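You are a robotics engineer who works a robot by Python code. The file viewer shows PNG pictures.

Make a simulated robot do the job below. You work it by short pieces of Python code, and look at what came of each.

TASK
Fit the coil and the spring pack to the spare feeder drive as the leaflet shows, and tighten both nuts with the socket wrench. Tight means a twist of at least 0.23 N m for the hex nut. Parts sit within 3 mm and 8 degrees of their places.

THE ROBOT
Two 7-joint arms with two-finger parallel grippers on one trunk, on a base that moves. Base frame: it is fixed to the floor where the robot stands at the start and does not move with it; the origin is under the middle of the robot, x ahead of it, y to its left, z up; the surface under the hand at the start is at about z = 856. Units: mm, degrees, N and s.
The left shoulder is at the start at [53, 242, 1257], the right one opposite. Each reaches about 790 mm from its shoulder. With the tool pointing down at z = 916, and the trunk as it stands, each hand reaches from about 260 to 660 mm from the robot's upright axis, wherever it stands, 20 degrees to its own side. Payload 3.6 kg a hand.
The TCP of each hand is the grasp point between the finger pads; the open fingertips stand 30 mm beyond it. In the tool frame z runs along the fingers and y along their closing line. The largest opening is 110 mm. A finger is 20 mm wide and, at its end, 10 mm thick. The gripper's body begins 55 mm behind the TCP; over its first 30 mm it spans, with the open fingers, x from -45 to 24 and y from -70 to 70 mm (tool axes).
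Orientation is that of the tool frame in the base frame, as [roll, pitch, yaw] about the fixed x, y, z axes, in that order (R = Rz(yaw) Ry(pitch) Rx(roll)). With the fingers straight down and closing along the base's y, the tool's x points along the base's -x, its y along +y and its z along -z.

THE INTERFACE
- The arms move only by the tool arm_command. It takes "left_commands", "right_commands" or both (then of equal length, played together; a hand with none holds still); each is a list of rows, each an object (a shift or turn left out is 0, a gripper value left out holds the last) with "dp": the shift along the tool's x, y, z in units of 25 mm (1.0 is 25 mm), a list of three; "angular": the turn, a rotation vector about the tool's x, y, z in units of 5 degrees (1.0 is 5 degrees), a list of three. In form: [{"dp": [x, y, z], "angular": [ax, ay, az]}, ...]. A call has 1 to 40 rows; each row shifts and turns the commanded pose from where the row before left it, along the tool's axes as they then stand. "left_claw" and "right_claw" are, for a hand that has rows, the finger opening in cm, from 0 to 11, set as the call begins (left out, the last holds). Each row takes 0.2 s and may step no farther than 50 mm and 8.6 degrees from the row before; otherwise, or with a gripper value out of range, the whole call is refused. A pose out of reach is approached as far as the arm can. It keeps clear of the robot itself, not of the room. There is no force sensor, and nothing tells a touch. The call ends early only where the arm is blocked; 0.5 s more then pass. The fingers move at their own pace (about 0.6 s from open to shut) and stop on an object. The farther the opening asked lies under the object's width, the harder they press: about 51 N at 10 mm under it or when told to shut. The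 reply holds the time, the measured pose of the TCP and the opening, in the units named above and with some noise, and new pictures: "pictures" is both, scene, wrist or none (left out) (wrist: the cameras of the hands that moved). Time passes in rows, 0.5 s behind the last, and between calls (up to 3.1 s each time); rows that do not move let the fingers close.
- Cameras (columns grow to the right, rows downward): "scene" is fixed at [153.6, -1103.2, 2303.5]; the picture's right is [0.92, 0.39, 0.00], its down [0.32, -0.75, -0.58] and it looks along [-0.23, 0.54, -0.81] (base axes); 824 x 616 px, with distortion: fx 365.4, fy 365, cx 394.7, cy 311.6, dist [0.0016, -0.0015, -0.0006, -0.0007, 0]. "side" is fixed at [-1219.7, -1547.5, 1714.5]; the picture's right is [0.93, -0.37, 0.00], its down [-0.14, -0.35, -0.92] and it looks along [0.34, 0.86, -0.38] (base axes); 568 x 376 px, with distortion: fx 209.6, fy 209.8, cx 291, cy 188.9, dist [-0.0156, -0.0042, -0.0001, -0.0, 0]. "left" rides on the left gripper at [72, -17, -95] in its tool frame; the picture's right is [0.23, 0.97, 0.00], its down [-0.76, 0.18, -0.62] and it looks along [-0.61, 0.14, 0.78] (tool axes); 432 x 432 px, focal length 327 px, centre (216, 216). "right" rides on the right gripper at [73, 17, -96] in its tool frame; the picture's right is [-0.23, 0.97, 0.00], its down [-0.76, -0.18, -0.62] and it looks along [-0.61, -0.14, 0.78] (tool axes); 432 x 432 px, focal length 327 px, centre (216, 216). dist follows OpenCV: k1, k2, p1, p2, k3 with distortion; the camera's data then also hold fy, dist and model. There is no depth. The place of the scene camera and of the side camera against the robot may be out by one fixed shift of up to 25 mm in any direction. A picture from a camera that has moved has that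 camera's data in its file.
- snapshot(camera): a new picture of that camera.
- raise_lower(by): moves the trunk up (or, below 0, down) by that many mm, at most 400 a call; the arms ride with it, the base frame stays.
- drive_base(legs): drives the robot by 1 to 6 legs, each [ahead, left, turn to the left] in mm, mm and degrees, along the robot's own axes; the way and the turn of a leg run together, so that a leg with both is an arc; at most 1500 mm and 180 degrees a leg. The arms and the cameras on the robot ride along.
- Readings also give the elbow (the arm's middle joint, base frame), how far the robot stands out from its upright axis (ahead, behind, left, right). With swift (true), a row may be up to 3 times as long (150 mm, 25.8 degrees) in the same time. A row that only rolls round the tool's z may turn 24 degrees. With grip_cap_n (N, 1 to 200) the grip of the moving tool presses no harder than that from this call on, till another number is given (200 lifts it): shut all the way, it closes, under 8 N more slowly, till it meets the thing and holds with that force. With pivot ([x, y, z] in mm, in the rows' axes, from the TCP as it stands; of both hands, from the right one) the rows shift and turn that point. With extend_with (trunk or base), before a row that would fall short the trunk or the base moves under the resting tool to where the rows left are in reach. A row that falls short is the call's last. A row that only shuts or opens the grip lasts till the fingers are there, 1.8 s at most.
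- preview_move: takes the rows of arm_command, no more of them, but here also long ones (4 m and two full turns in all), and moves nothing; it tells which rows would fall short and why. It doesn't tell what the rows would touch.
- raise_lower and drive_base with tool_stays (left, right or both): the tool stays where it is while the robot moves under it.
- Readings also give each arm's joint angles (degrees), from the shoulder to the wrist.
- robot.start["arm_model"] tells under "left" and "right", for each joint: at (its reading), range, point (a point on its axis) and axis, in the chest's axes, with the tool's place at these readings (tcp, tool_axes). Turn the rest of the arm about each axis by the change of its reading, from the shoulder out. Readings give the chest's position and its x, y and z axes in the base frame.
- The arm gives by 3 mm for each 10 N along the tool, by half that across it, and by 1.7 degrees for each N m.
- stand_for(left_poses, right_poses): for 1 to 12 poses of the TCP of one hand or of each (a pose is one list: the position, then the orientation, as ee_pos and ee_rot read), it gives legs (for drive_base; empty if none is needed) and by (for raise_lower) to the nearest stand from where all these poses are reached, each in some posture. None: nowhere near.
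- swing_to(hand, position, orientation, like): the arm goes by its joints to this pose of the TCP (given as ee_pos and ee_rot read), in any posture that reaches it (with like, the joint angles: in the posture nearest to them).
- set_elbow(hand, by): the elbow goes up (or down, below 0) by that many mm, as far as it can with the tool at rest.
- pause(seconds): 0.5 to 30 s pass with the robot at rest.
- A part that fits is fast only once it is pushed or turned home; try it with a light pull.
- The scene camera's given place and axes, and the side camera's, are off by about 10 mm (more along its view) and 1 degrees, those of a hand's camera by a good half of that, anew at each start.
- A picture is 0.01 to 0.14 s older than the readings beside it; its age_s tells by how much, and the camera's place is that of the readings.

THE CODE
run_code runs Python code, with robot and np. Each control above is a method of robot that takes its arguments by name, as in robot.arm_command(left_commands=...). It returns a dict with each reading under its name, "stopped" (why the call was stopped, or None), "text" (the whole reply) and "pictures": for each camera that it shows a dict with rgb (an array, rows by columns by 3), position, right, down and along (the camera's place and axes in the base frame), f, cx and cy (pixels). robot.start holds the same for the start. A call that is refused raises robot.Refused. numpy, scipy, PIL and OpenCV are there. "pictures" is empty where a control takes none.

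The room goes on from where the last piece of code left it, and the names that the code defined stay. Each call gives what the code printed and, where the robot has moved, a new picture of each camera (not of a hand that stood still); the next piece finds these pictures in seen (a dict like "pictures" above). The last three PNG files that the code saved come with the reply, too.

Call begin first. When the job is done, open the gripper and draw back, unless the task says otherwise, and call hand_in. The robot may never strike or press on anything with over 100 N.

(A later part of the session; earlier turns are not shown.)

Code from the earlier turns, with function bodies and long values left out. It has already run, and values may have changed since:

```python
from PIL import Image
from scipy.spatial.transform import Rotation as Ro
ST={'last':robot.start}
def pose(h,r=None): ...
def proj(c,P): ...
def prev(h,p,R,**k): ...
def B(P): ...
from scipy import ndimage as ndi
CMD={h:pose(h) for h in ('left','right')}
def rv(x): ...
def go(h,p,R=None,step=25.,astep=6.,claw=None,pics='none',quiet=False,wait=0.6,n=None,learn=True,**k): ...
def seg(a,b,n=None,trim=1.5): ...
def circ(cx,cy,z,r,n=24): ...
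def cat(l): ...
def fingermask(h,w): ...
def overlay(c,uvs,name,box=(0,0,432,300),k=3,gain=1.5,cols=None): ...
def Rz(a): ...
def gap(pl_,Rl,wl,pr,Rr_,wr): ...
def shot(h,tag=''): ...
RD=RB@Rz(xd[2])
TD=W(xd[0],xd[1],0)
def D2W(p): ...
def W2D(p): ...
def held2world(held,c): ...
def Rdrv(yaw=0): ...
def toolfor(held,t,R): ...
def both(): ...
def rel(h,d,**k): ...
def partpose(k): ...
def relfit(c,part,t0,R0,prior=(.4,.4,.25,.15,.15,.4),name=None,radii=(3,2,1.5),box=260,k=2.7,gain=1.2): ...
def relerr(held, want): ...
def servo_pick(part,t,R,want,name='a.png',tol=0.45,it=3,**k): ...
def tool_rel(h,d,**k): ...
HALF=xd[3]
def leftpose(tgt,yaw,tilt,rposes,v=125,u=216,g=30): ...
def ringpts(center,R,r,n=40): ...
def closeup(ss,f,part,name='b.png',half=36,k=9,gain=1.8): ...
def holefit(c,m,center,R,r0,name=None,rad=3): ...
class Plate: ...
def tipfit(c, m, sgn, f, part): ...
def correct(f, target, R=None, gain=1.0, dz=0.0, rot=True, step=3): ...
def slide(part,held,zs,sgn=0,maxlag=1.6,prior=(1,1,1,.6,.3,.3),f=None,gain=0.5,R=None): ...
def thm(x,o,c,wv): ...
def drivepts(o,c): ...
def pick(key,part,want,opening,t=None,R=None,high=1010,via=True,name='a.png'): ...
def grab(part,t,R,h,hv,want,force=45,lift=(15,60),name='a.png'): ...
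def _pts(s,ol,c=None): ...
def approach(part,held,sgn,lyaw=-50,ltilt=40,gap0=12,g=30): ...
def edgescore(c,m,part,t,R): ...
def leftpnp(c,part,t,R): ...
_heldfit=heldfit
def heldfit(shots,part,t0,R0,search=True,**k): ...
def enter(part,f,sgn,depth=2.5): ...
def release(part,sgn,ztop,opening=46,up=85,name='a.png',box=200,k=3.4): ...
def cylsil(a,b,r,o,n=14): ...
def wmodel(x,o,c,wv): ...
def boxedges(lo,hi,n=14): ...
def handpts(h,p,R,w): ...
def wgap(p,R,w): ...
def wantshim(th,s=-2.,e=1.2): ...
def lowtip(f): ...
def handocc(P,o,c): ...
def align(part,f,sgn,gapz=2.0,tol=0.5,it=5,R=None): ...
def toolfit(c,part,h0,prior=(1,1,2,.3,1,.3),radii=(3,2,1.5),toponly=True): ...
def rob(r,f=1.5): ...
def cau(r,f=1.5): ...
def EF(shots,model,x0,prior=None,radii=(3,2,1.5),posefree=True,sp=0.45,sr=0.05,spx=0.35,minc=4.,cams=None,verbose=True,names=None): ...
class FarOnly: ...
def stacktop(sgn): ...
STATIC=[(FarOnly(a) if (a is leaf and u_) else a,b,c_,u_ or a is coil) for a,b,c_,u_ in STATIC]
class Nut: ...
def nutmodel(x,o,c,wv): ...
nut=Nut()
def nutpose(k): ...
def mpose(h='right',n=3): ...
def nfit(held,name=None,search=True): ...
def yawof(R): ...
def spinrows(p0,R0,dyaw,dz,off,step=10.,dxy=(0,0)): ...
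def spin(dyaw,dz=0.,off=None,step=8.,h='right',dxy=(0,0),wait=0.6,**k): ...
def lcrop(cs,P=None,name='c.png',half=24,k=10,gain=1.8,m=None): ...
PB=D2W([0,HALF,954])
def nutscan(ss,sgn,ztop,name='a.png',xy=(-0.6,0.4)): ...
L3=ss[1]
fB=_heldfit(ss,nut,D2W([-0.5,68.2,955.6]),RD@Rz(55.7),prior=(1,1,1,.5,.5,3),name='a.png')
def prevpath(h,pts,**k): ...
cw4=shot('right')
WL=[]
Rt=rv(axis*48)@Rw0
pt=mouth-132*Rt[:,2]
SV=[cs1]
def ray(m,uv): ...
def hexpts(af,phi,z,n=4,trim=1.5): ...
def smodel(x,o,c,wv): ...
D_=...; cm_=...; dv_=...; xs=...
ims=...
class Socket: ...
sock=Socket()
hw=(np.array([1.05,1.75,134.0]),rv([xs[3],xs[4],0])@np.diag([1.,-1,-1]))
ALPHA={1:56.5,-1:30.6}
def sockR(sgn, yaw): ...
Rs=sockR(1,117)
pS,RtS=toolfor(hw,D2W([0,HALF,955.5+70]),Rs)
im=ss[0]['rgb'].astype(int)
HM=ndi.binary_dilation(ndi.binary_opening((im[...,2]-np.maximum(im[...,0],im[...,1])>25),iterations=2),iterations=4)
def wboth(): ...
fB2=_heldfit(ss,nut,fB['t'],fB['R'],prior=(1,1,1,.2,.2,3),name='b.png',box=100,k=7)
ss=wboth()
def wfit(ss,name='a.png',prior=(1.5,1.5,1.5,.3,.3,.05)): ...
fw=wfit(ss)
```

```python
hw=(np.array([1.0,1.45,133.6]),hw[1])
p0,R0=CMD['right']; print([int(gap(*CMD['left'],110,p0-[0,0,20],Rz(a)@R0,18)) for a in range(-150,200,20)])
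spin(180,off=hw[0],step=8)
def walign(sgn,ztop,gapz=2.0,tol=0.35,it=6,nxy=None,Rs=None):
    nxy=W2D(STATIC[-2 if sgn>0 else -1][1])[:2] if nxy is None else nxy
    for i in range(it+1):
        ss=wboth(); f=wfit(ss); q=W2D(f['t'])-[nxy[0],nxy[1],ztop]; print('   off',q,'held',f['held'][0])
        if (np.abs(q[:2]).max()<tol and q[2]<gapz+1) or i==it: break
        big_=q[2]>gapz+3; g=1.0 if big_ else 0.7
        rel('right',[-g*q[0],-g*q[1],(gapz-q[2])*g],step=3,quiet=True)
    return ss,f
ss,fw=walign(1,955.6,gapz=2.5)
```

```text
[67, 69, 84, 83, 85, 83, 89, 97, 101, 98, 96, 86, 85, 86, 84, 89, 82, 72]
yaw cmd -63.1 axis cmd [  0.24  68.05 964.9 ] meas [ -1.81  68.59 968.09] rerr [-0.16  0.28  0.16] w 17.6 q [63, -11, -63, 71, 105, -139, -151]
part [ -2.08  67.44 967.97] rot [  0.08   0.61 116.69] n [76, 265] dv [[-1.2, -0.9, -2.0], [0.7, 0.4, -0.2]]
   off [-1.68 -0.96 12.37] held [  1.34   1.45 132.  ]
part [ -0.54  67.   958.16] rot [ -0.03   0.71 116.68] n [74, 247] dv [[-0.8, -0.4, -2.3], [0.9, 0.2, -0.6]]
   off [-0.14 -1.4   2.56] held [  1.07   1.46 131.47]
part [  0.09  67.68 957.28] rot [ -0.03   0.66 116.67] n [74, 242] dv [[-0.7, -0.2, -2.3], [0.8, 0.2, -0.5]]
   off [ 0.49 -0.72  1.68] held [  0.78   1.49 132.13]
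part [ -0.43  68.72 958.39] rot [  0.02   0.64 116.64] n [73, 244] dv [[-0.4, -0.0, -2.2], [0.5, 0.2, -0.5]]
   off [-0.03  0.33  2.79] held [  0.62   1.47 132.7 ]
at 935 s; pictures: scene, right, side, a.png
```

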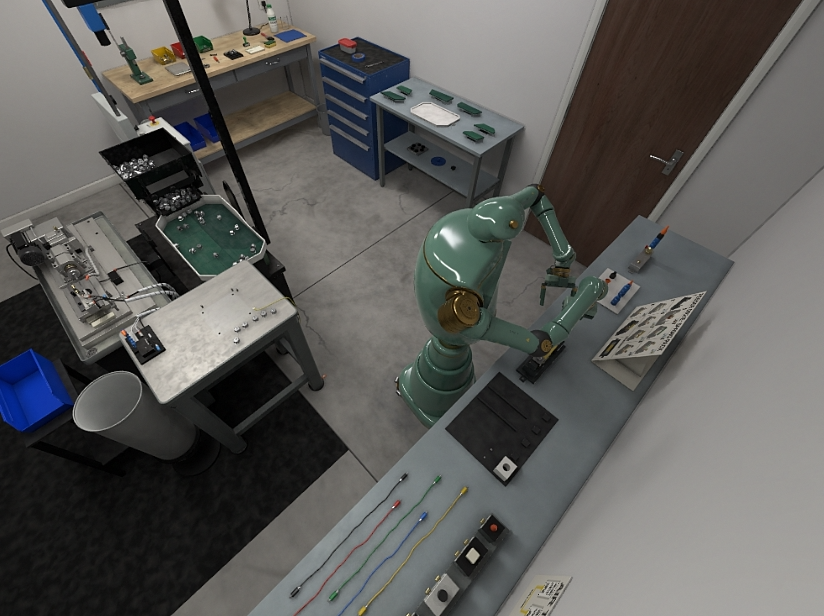

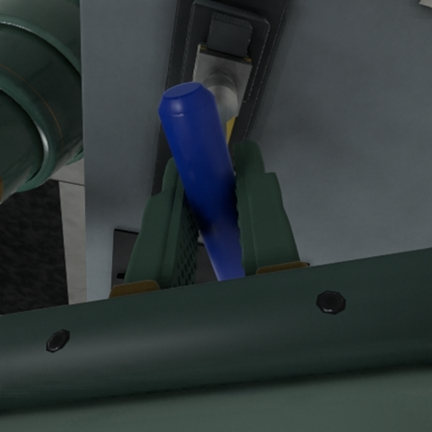

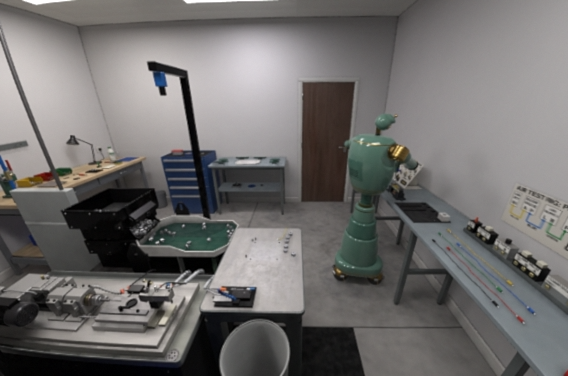

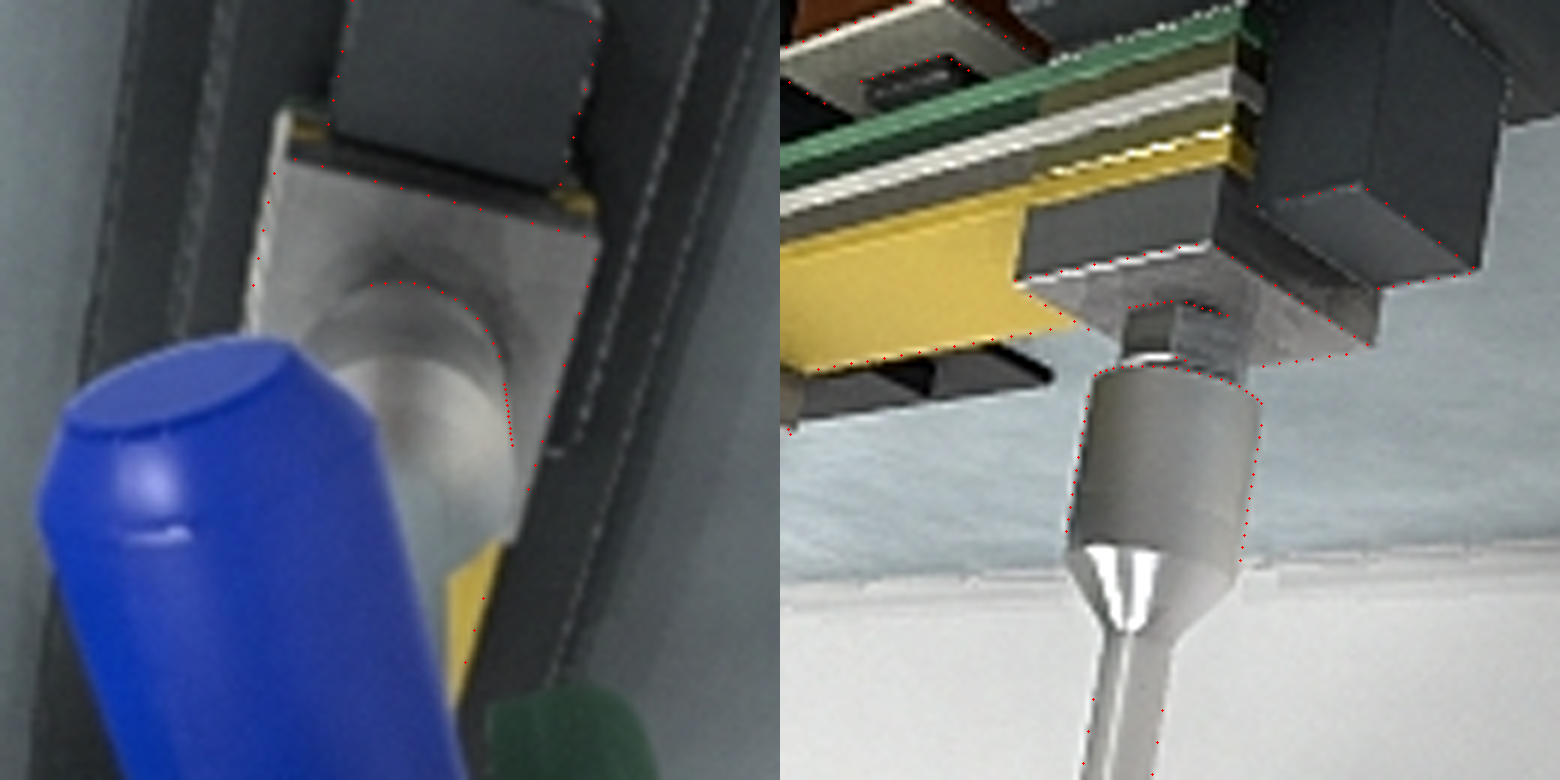

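```python
def wdown(steps,sgn):
    out=[]
    for dz in steps:
        rel('right',[0,0,-dz],quiet=True)
        ss=wboth(); f=wfit(ss); pm,Rm=pose('right'); pc,Rc=CMD['right']
        print('  >>> cmd mouth',W2D(pc+Rc@hw[0]),'meas',W2D(pm+Rm@hw[0]),'seen',W2D(f['t'])); out.append(ss[1])
    return ss,f,out
pm,Rm=pose('right'); pc,Rc=CMD['right']; print('cmd mouth',W2D(pc+Rc@hw[0]),'meas',W2D(pm+Rm@hw[0]))
ss,fw,Ls=wdown([2,1.5,1.5,1.5],1)
LM=fw['cams'][1]; lcrop(Ls,P=D2W([0,HALF,957]),half=26,k=7)
```

```text
cmd mouth [  1.68  70.5  955.56] meas [  1.08  68.92 959.79]
part [ -0.64  68.34 956.43] rot [  0.02   0.62 116.66] n [73, 241] dv [[-0.3, -0.4, -2.0], [0.5, 0.3, -0.4]]
  >>> cmd mouth [  1.68  70.5  953.56] meas [  0.46  68.34 955.99] seen [ -0.64  68.34 956.43]
part [ -0.35  68.8  955.58] rot [ -0.06   0.57 116.67] n [72, 240] dv [[-1.1, -0.6, -1.9], [0.5, 0.3, -0.5]]
  >>> cmd mouth [  1.68  70.5  952.06] meas [  0.4   70.05 955.69] seen [ -0.35  68.8  955.58]
part [ -0.43  68.46 953.61] rot [ -0.02   0.53 116.63] n [71, 242] dv [[-0.3, -0.6, -1.9], [0.7, 0.1, -0.3]]
  >>> cmd mouth [  1.68  70.5  950.56] meas [  0.14  69.62 953.49] seen [ -0.43  68.46 953.61]
part [ -0.3   68.76 952.68] rot [ -0.03   0.66 116.66] n [72, 241] dv [[-1.1, -0.4, -1.9], [0.6, 0.1, -0.4]]
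  >>> cmd mouth [  1.68  70.5  949.06] meas [  0.6   70.35 952.99] seen [ -0.3   68.76 952.68]
at 939 s; pictures: scene, right, side, a.png, c.png
```

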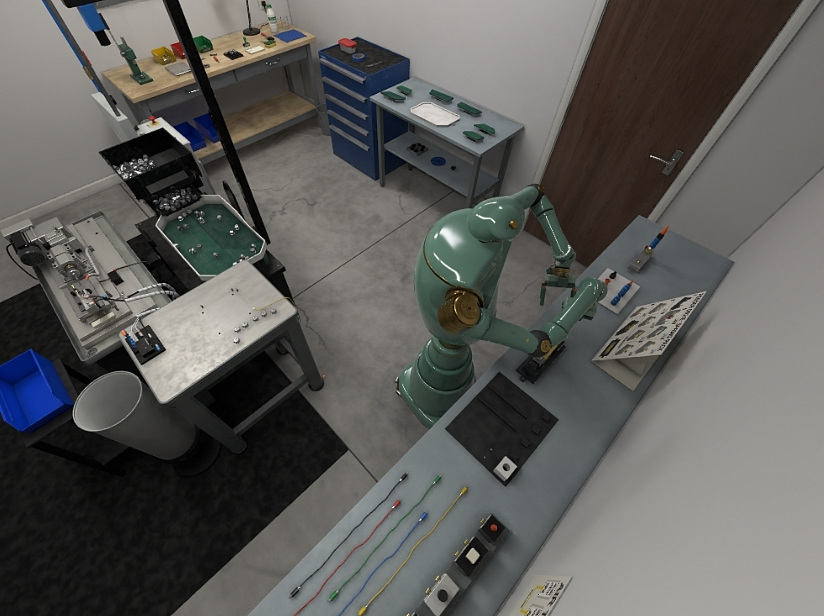

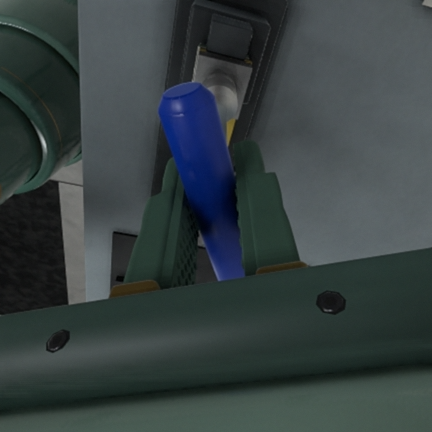

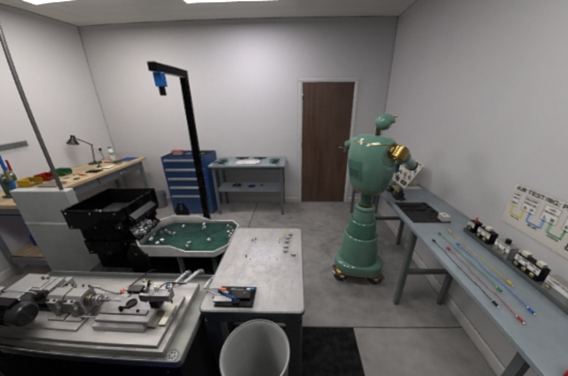

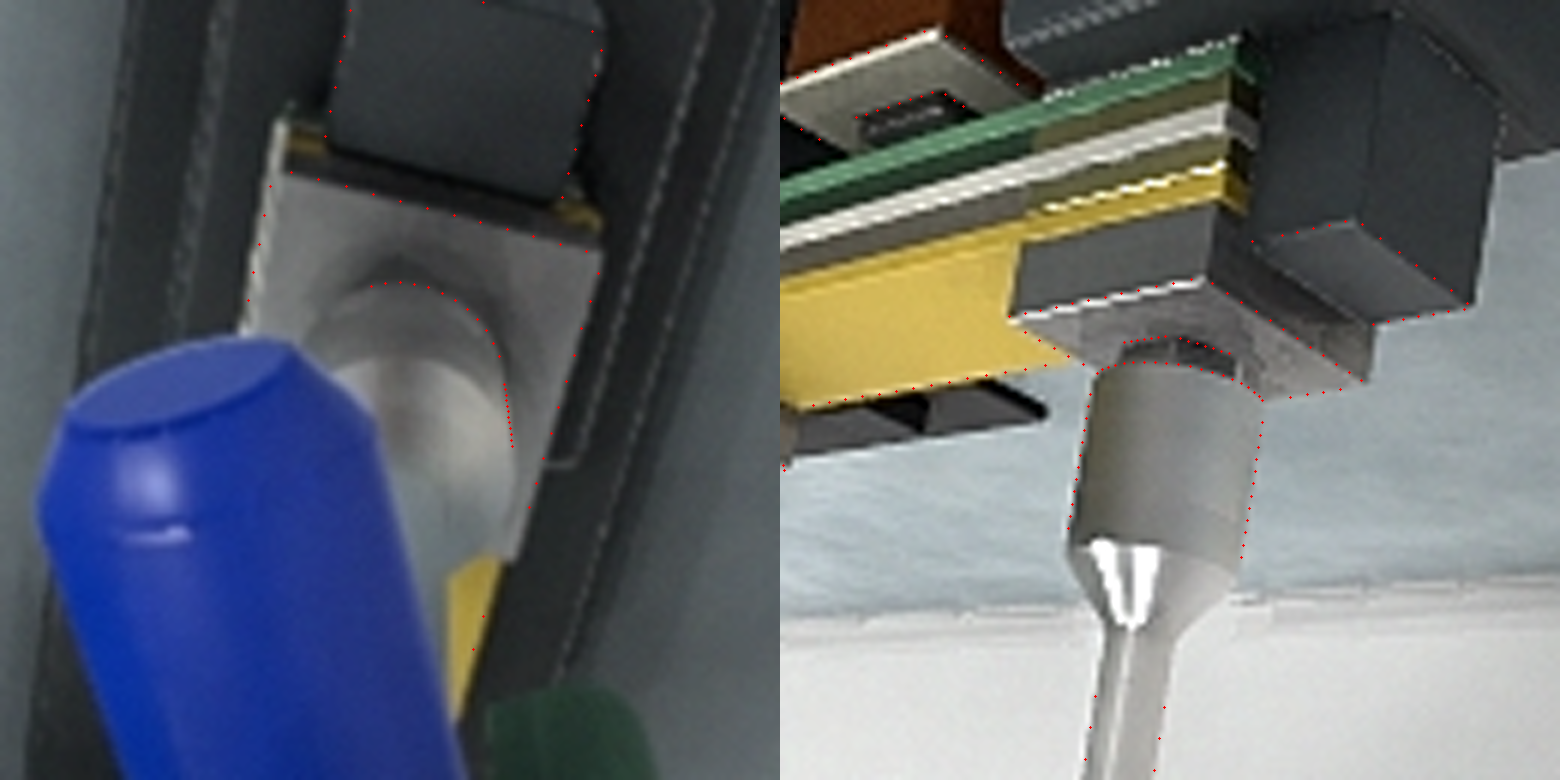

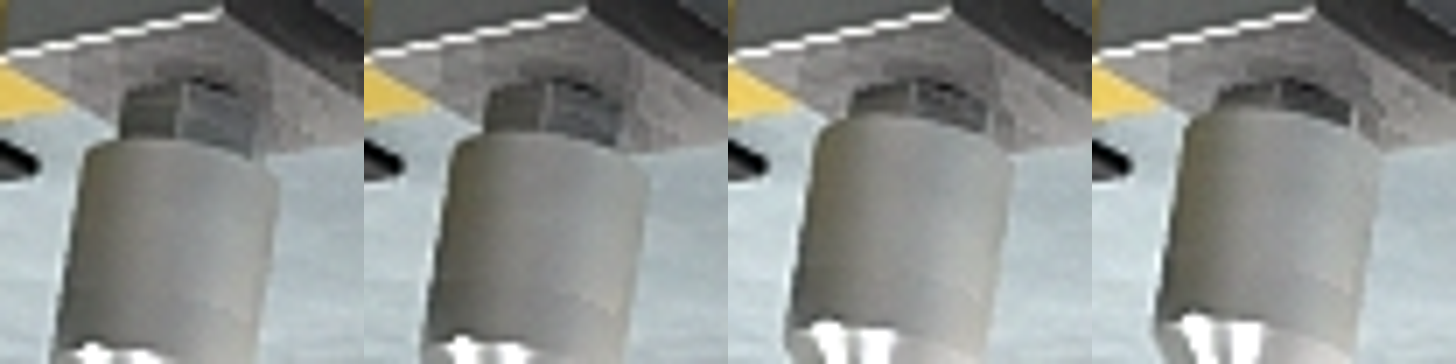

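```python
ss,fw,Ls=wdown([1.5,1.4,1.2],1)
lcrop(Ls,P=D2W([0,HALF,957]),half=26,k=7)
rows,_,_=spinrows(*CMD['right'],-310,-1,hw[0],8.); print(robot.preview_move(right_commands=rows)['text']); print(ST['last']['right_joint angles'])
```

```text
part [ -0.51  68.51 950.91] rot [ -0.03   0.64 116.58] n [72, 235] dv [[-0.5, -0.2, -1.9], [0.8, 0.1, -0.3]]
  >>> cmd mouth [  1.68  70.5  947.56] meas [ -0.33  68.66 952.29] seen [ -0.51  68.51 950.91]
part [  0.11  68.44 950.06] rot [  0.16   0.65 116.66] n [72, 233] dv [[-0.5, -1.2, -2.0], [0.9, 0.1, -0.5]]
  >>> cmd mouth [  1.68  70.5  946.16] meas [  0.14  70.28 950.49] seen [  0.11  68.44 950.06]
part [ -0.1   68.2  948.13] rot [  0.17   0.57 116.63] n [72, 220] dv [[-0.9, -0.4, -2.1], [0.8, 0.1, -0.4]]
  >>> cmd mouth [  1.68  70.5  944.96] meas [  1.09  68.86 948.69] seen [ -0.1   68.2  948.13]
every row is in reach
[60.9, -11.7, -63.1, 69.7, 99.5, -135.8, -155.4]
at 943 s; pictures: scene, right, side, a.png, c.png
```

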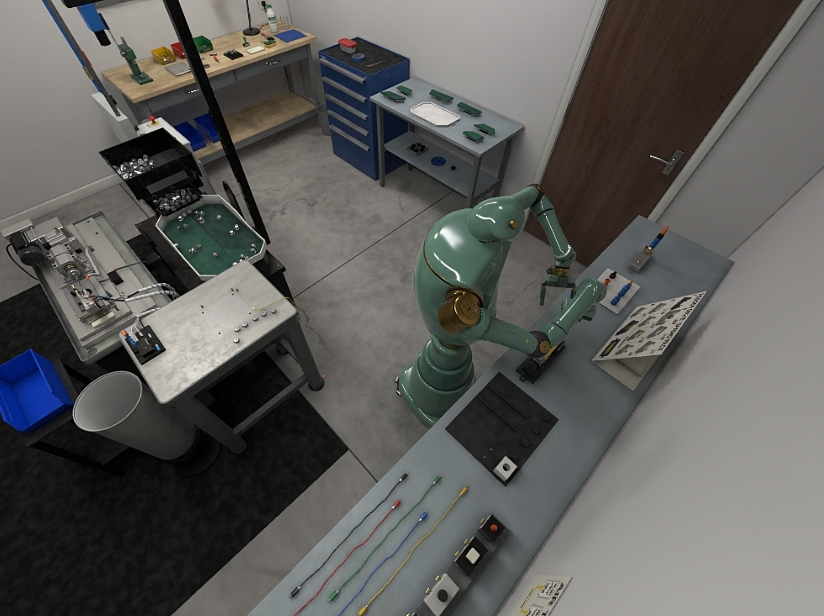

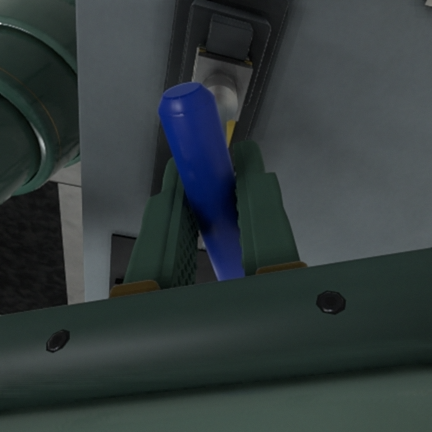

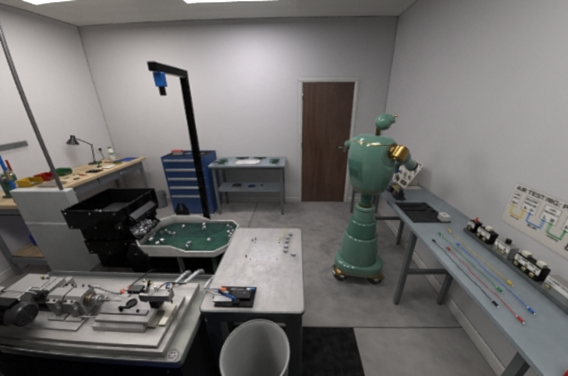

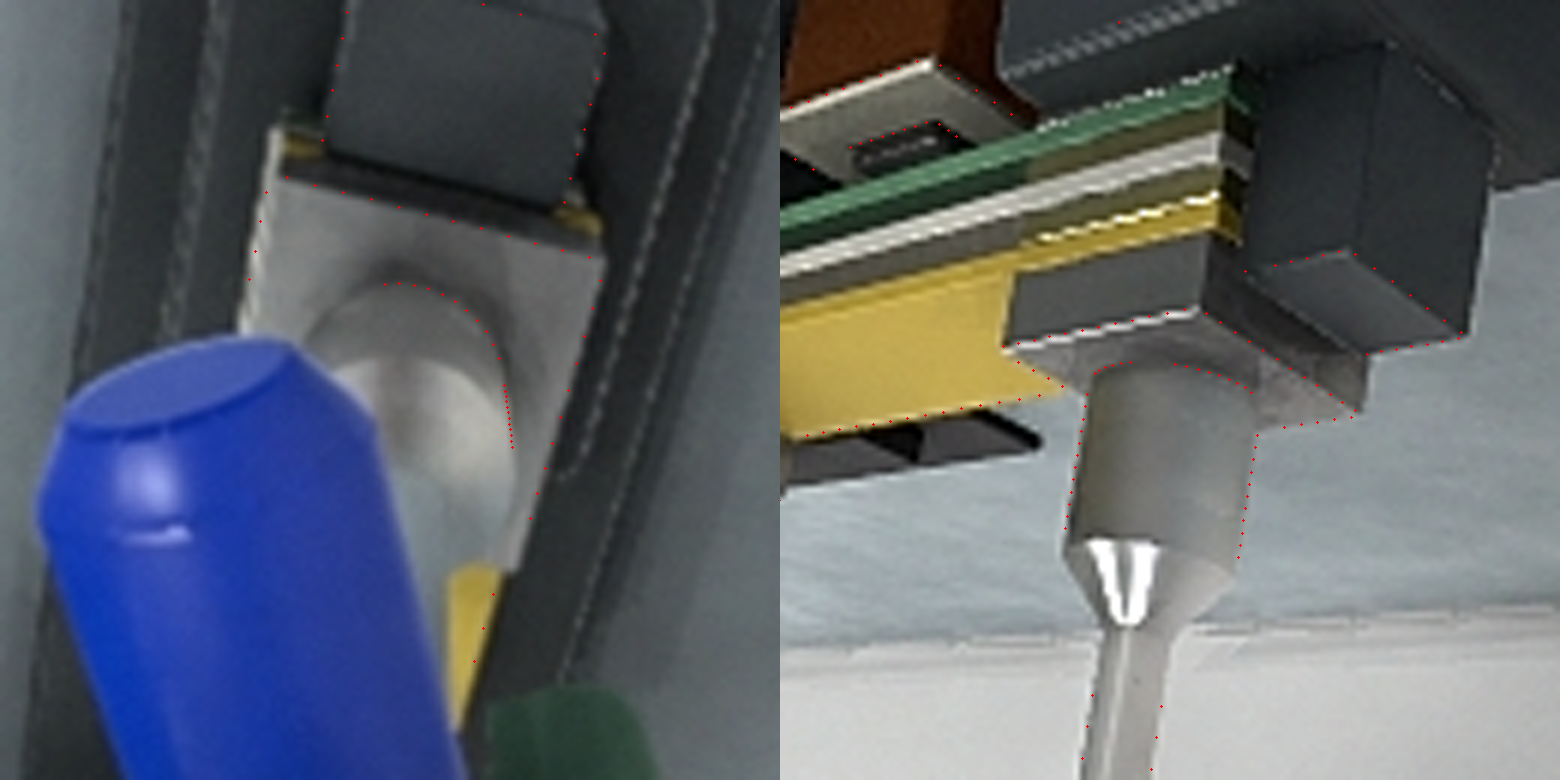

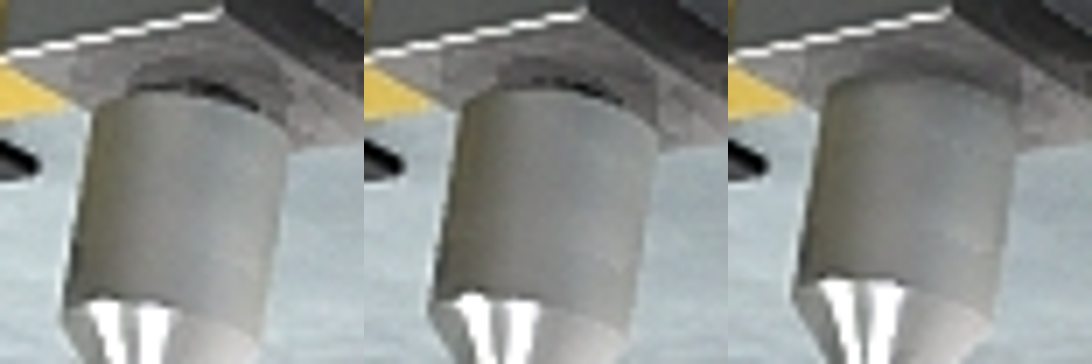

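```python
import cv2
def hshift(c):
    # sideways shift of the handle's near end against the hand, as an angle
    im=c['rgb'].astype(float); b=(im[...,2]-(im[...,0]+im[...,1])/2)/(im.sum(2)/3+25)
    b=ndi.gaussian_filter(b,0.7); out=[]
    for v in range(108,134,2):
        row=b[v,150:240]; lo=np.median(np.r_[row[:5],row[-5:]]); hi=np.percentile(row,70); th=0.5*min(hi,0.8)
        idx=np.where(row>th)[0]
        if len(idx)<20: continue
        a,e=idx[0],idx[-1]
        if a<1 or e>87: continue
        out.append((a-(row[a]-th)/(row[a]-row[a-1])+e+(row[e]-th)/(row[e]-row[e+1]))/2+150)
    return np.mean(out) if len(out)==13 else np.nan
print([round(hshift(w[1]),2) for w in WL],round(hshift(ss[0]),2),round(hshift(cw4),2))
H0=hshift(ss[0])
import io,contextlib
TLOG=[]
def tstep(d,dz=0.,dxy=(0,0),step=5.,wait=0.5):
    with contextlib.redirect_stdout(io.StringIO()) as o: r=spin(d,dz=dz,off=hw[0],step=step,dxy=dxy,wait=wait)
    if not ST['ok']: print(o.getvalue())
    c=shot('right'); pm,Rm=pose('right'); pc,Rc=CMD['right']; er=np.degrees(Ro.from_matrix(Rm@Rc.T).as_rotvec())
    hs=hshift(c)-H0; w=ST['last']['right_grip_width']; q=ST['last']['right_joint angles']
    print('yaw %.1f lag %.2f handle %.2f px w %.1f mouth'%(yawof(Rc),er[2],hs,w),W2D(pm+Rm@hw[0]).round(1),'tilt',er[:2].round(1),'j7',q[6],'j6',q[5])
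    TLOG.append((yawof(Rc),er[2],hs,w,c)); return er[2],hs,w
tot=0
while tot<300:
    lag,hs,w=tstep(-20,dz=-0.05,dxy=(-0.07,-0.25) if tot<180 else (0,0)); tot+=20
    if not ST['ok'] or lag>1.0 or abs(hs)>3 or w>18.6: break
ss=wboth(); fw=wfit(ss)
```

```text
[np.float64(190.97), np.float64(191.02), np.float64(190.96), np.float64(190.92), np.float64(190.91)] 189.56 191.04
yaw -83.1 lag 0.26 handle 0.68 px w 17.6 mouth [  1.5  68.9 948.6] tilt [ 0.1 -0. ] j7 -136.1 j6 -133.5
yaw -103.1 lag 0.36 handle 0.73 px w 17.6 mouth [  1.6  68.8 948.6] tilt [-0.  0.] j7 -116.9 j6 -131.3
yaw -123.1 lag 0.36 handle 0.63 px w 17.6 mouth [  2.   68.5 948.5] tilt [-0.2  0.1] j7 -97.1 j6 -130.5
yaw -143.1 lag 0.16 handle 0.53 px w 17.6 mouth [  0.9  68.2 948.7] tilt [-0.2 -0. ] j7 -77.5 j6 -128.2
yaw -163.1 lag 0.26 handle 0.54 px w 17.6 mouth [ -0.3  68.5 948.5] tilt [ 0.2 -0.2] j7 -57.7 j6 -125.7
yaw 176.9 lag 0.36 handle 0.59 px w 17.6 mouth [ -0.6  68.2 948.4] tilt [ 0.1 -0.1] j7 -38.0 j6 -124.8
yaw 156.9 lag 0.36 handle 0.72 px w 17.6 mouth [  0.5  67.5 947.9] tilt [-0.1  0.2] j7 -18.5 j6 -122.7
yaw 136.9 lag 0.26 handle 0.87 px w 17.6 mouth [  0.5  69.6 948.4] tilt [0.2 0.2] j7 1.2 j6 -120.4
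yaw 116.9 lag 0.47 handle 0.83 px w 17.6 mouth [ -1.   67.7 947.8] tilt [0.6 0.4] j7 20.3 j6 -119.1
yaw 96.9 lag 0.17 handle 0.73 px w 17.6 mouth [ -0.2  69.2 948.1] tilt [0.4 0.3] j7 40.4 j6 -117.1
yaw 76.9 lag 0.27 handle 0.72 px w 17.6 mouth [  0.1  69.3 948.1] tilt [0.3 0.3] j7 59.9 j6 -115.1
yaw 56.9 lag 0.27 handle 0.91 px w 17.6 mouth [ -0.6  67.7 948.8] tilt [0.6 0.4] j7 79.5 j6 -112.7
yaw 36.9 lag 0.47 handle 0.85 px w 17.6 mouth [ -0.3  67.8 948.8] tilt [0.6 0.3] j7 98.8 j6 -111.8
yaw 16.9 lag 0.17 handle 0.68 px w 17.6 mouth [ -0.1  69.1 948. ] tilt [0.3 0.1] j7 118.7 j6 -109.5
yaw -3.1 lag 0.36 handle 0.92 px w 17.6 mouth [ -1.8  67.7 948.6] tilt [0.2 0.2] j7 137.6 j6 -107.1
part [  0.19  68.09 947.48] rot [  0.32  -0.65 176.94] n [150, 217] dv [[0.2, -0.7, -1.2], [0.6, -0.0, -0.4]]
at 968 s; pictures: scene, right, side, a.png
```

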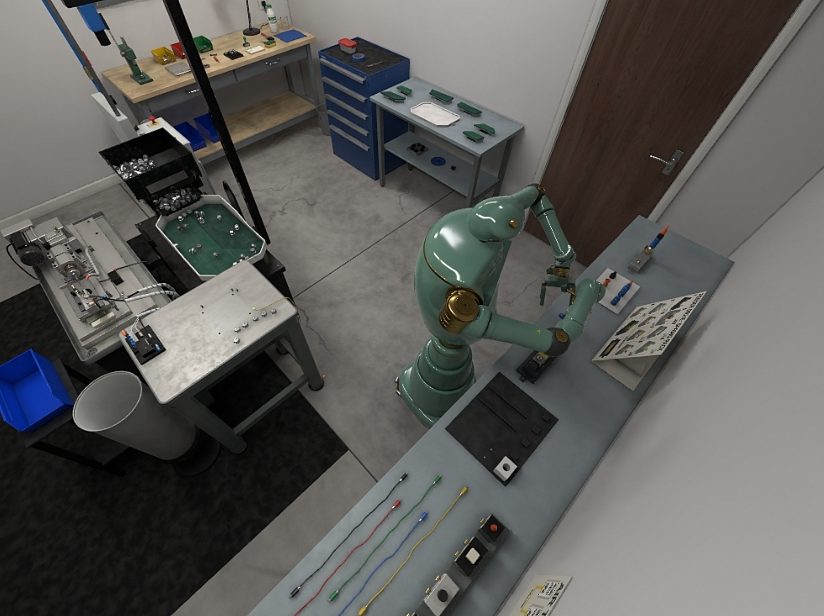

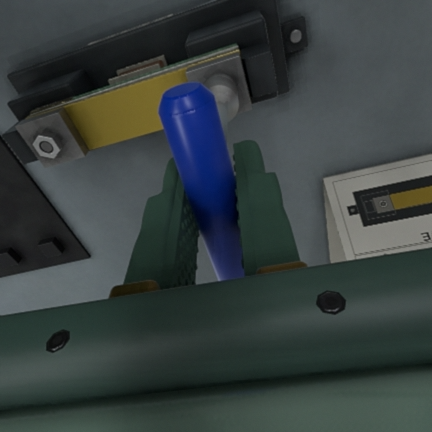

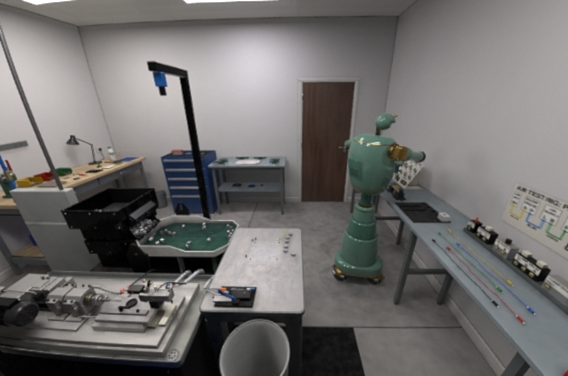

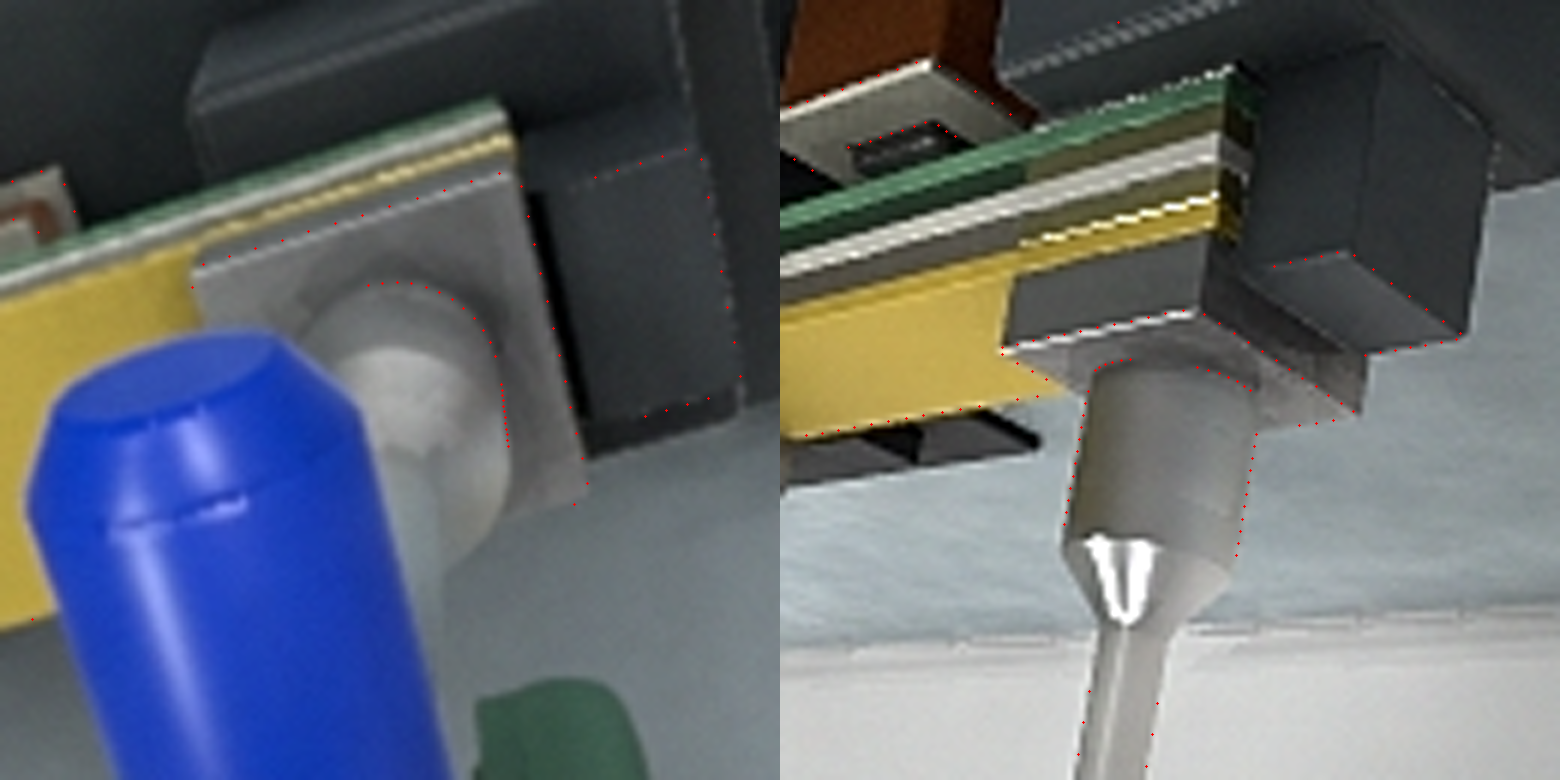

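```python
spin(2,off=hw[0])
rel('right',[0,0,12],step=3,quiet=True); rel('right',[0,0,60],step=12,quiet=True)
spin(118,off=hw[0],step=8)
ss=wboth(); nutA_=STATIC.pop(); nutB_=STATIC.pop()
fB3=_heldfit(ss,nut,nutB_[1]-[0,0,1.25],RD@Rz(59),prior=(1,1,1,.2,.2,3),name='a.png',box=100,k=7)
STATIC+= [(nut,np.r_[nutB_[1][:2],fB3['t'][2]],RD@Rz(np.degrees(Ro.from_matrix(RD.T@fB3['R']).as_rotvec())[2]),True),nutA_]
print(hshift(ss[0]))
lcrop([L3,ss[1]],P=PB)
```

```text
yaw cmd -1.1 axis cmd [  1.05  68.25 944.21] meas [ -1.66  67.81 948.69] rerr [0.21 0.19 0.16] w 17.6 q [79, -6, -89, 71, 111, -107, 136]
yaw cmd 116.9 axis cmd [   1.05   68.25 1016.21] meas [  -1.79   67.61 1019.79] rerr [0.11 0.32 0.37] w 17.6 q [74, -8, -69, 75, 115, -135, 32]
part [ -0.67  69.03 954.78] rot [-0.04 -0.07 59.79] n [96, 240] dv [[-0.4, 0.8, -0.3], [0.4, 0.4, -0.1]]
190.83489674627205
at 977 s; pictures: scene, right, side, a.png, c.png
```

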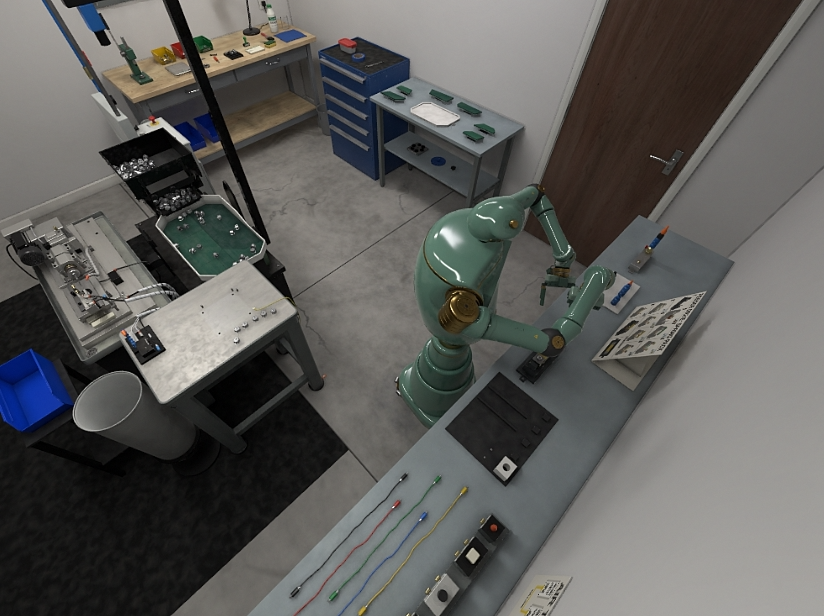

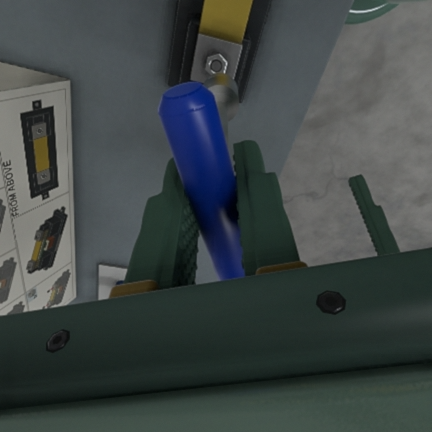

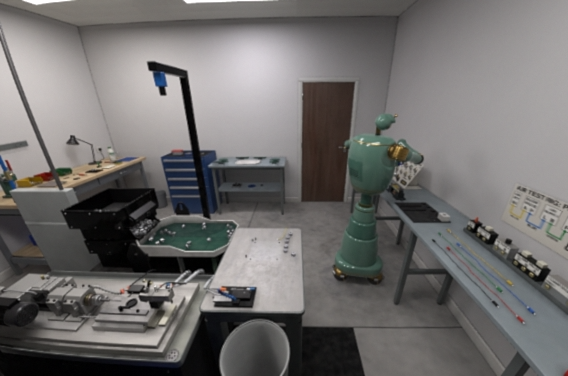

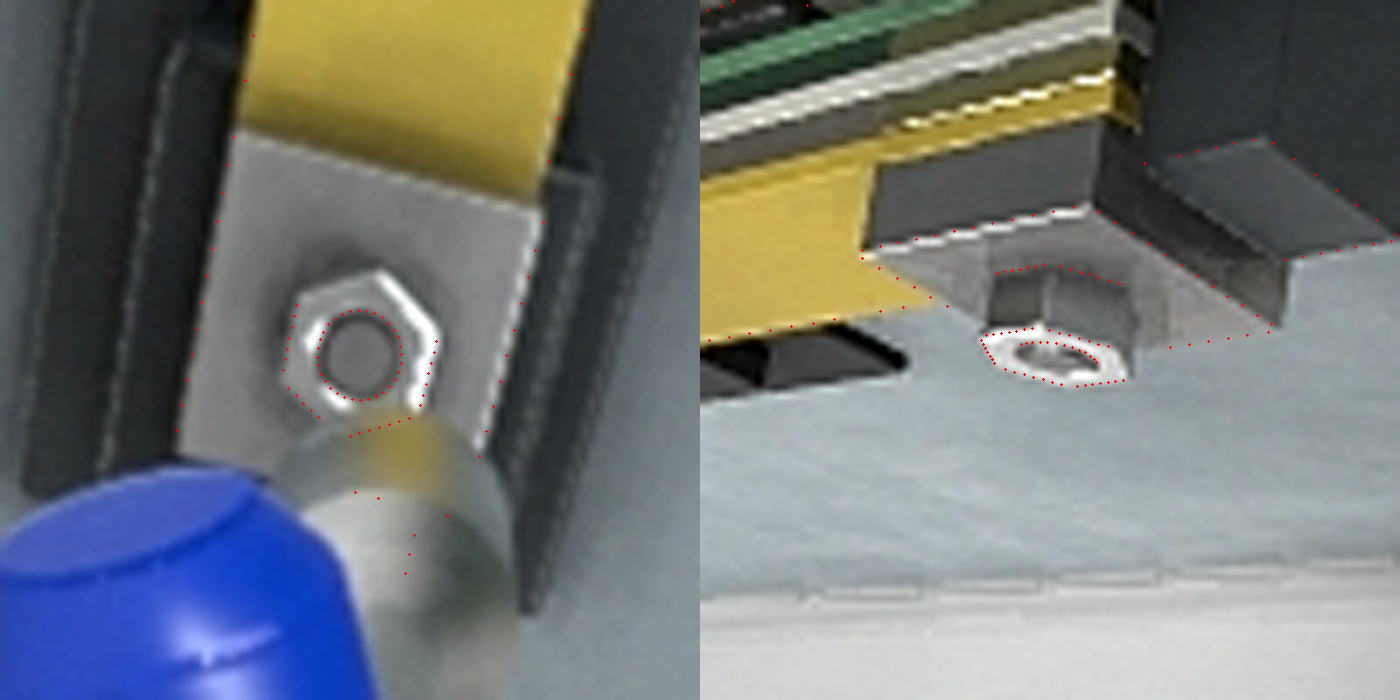

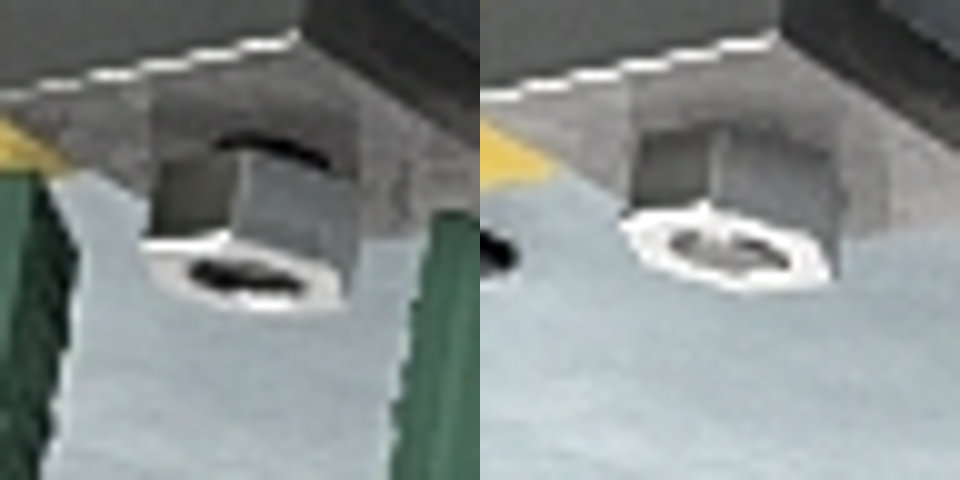

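```python
ALPHA[1]=59.8
rel('right',[0,0,-54],step=12,quiet=True)
spin(183.3,off=hw[0],step=8,dxy=(0.6,2.0))
ss,fw=walign(1,954.5,gapz=2.5)
if np.abs(W2D(fw['t']-STATIC[-2][1]+TD)[:2]).max()<0.5:
    ss,fw,Ls=wdown([2,1.5,1.5,1.5],1)
    lcrop(Ls,P=D2W([0,HALF,957]),half=26,k=7)
```

```text
yaw cmd -59.8 axis cmd [  1.65  70.25 962.21] meas [ -1.29  68.9  965.89] rerr [0.22 0.32 0.46] w 17.6 q [63, -12, -63, 71, 103, -139, -156]
part [  0.48  69.09 965.36] rot [  0.34  -0.18 120.31] n [69, 265] dv [[0.1, -0.2, -1.3], [0.3, 0.4, 0.0]]
   off [ 0.88  0.69 10.86] held [  0.47   2.67 132.61]
part [ -0.79  68.45 957.83] rot [  0.3   -0.04 120.27] n [66, 241] dv [[-0.9, -0.5, -0.5], [0.6, -0.1, -0.2]]
   off [-0.39  0.06  3.33] held [  0.36   2.64 133.48]
part [ -0.78  68.51 957.82] rot [  0.31  -0.06 120.27] n [65, 241] dv [[-0.8, -0.4, -0.6], [0.8, -0.1, -0.5]]
   off [-0.38  0.11  3.32] held [  0.36   2.65 133.42]
part [ -0.53  68.93 957.05] rot [  0.29  -0.01 120.27] n [66, 232] dv [[-0.9, -0.1, -0.7], [0.9, -0.1, -0.4]]
   off [-0.13  0.53  2.55] held [  0.17   2.63 134.1 ]
part [ -0.16  67.82 957.  ] rot [  0.3   -0.07 120.22] n [64, 244] dv [[-0.8, 0.1, -0.5], [0.6, -0.0, -0.2]]
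   off [ 0.24 -0.58  2.5 ] held [  0.3    2.64 133.59]
part [ -0.18  67.91 957.01] rot [  0.28  -0.12 120.23] n [68, 242] dv [[-0.8, 0.0, -0.7], [0.6, 0.1, -0.5]]
   off [ 0.22 -0.49  2.51] held [  0.34   2.67 133.44]
part [ -0.62  69.04 957.19] rot [  0.25  -0.04 120.23] n [64, 234] dv [[-0.5, -0.2, -0.3], [0.4, 0.1, -0.2]]
   off [-0.23  0.64  2.69] held [  0.13   2.66 134.31]
at 991 s; pictures: scene, right, side, a.png
```

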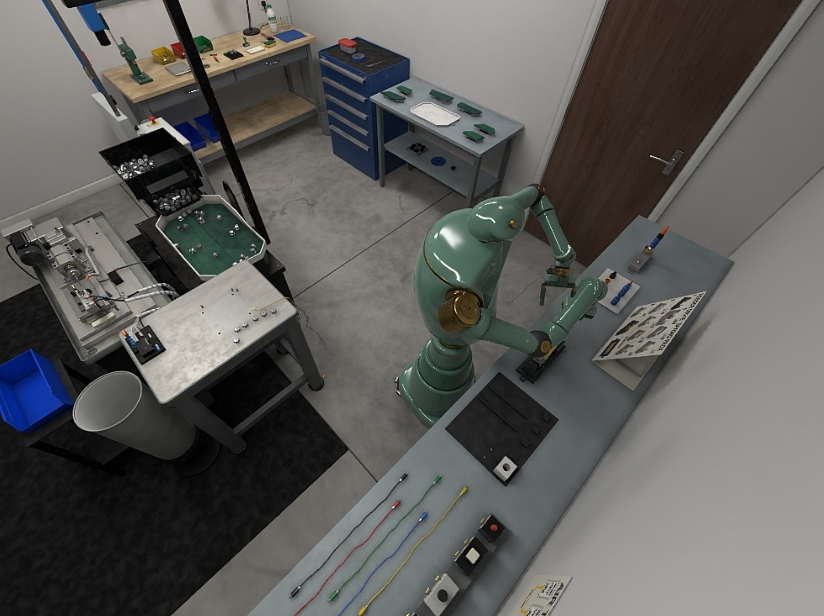

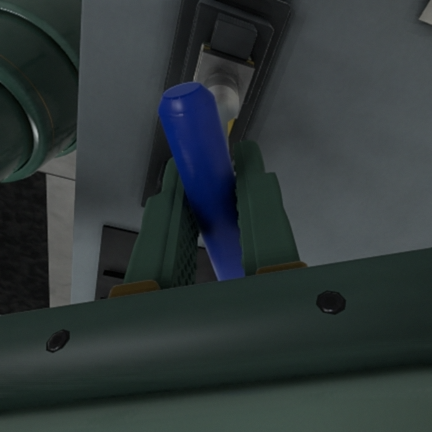

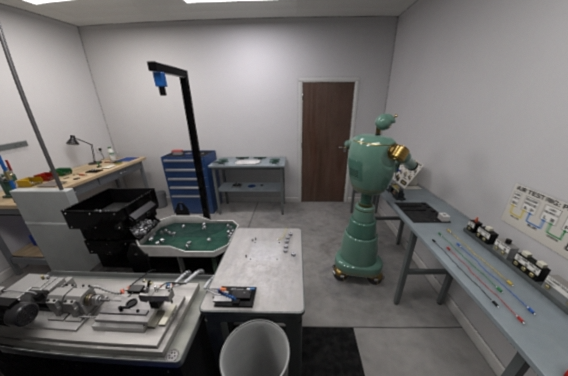

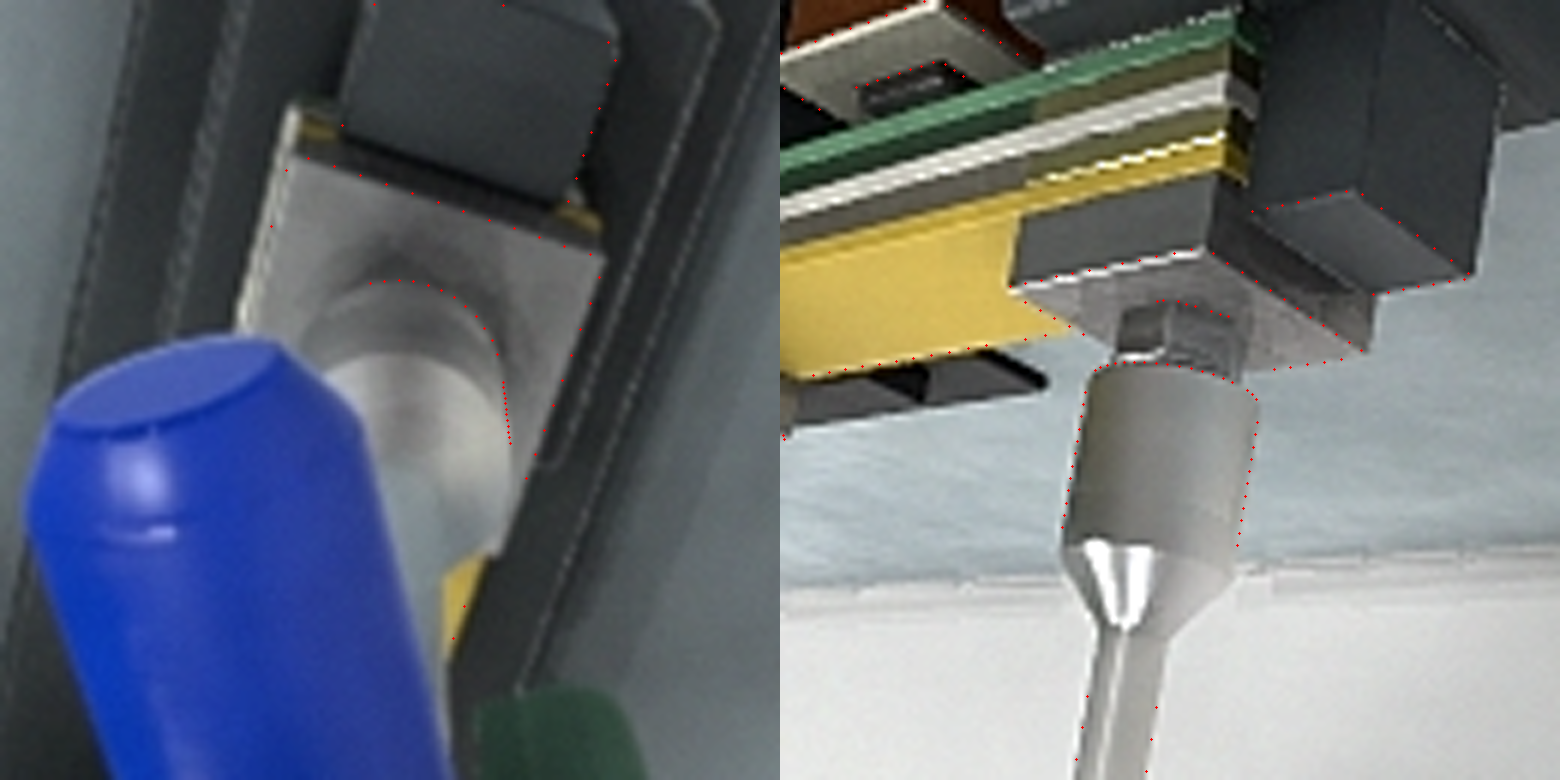

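```python
print(np.degrees(Ro.from_matrix(fw['held'][1]@np.diag([1.,-1,-1])).as_rotvec()))
hw=(np.array([0.4,2.6,133.6]),rv([-0.95,0.25,0])@np.diag([1.,-1,-1]))
ss,fw,Ls=wdown([1.5,1.5,1.5,1.5],1)
lcrop(Ls,P=D2W([0,HALF,957]),half=26,k=7)
```

```text
[-0.88  0.45 -0.04]
part [ -0.87  68.64 955.29] rot [ -0.08  -0.   120.28] n [65, 235] dv [[-0.5, -1.2, -0.3], [0.4, 0.1, -0.3]]
  >>> cmd mouth [  2.38  69.87 951.15] meas [ -1.25  69.63 955.28] seen [ -0.87  68.64 955.29]
part [ -0.11  68.43 953.77] rot [  0.1   -0.03 120.3 ] n [66, 235] dv [[-0.7, -0.6, -0.4], [1.0, -0.1, -0.6]]
  >>> cmd mouth [  2.38  69.87 949.65] meas [  1.27  68.62 954.17] seen [ -0.11  68.43 953.77]
part [ -0.02  68.53 951.6 ] rot [ -0.09   0.12 120.2 ] n [68, 236] dv [[-0.1, -0.6, -0.4], [0.8, 0.1, -0.4]]
  >>> cmd mouth [  2.38  69.87 948.15] meas [  0.35  69.87 951.57] seen [ -0.02  68.53 951.6 ]
part [  0.01  68.51 950.49] rot [  0.4    0.16 120.19] n [70, 233] dv [[-0.3, -0.9, -1.2], [0.9, 0.0, -0.4]]
  >>> cmd mouth [  2.38  69.87 946.65] meas [  1.55  69.79 950.17] seen [  0.01  68.51 950.49]
at 997 s; pictures: scene, right, side, a.png, c.png
```

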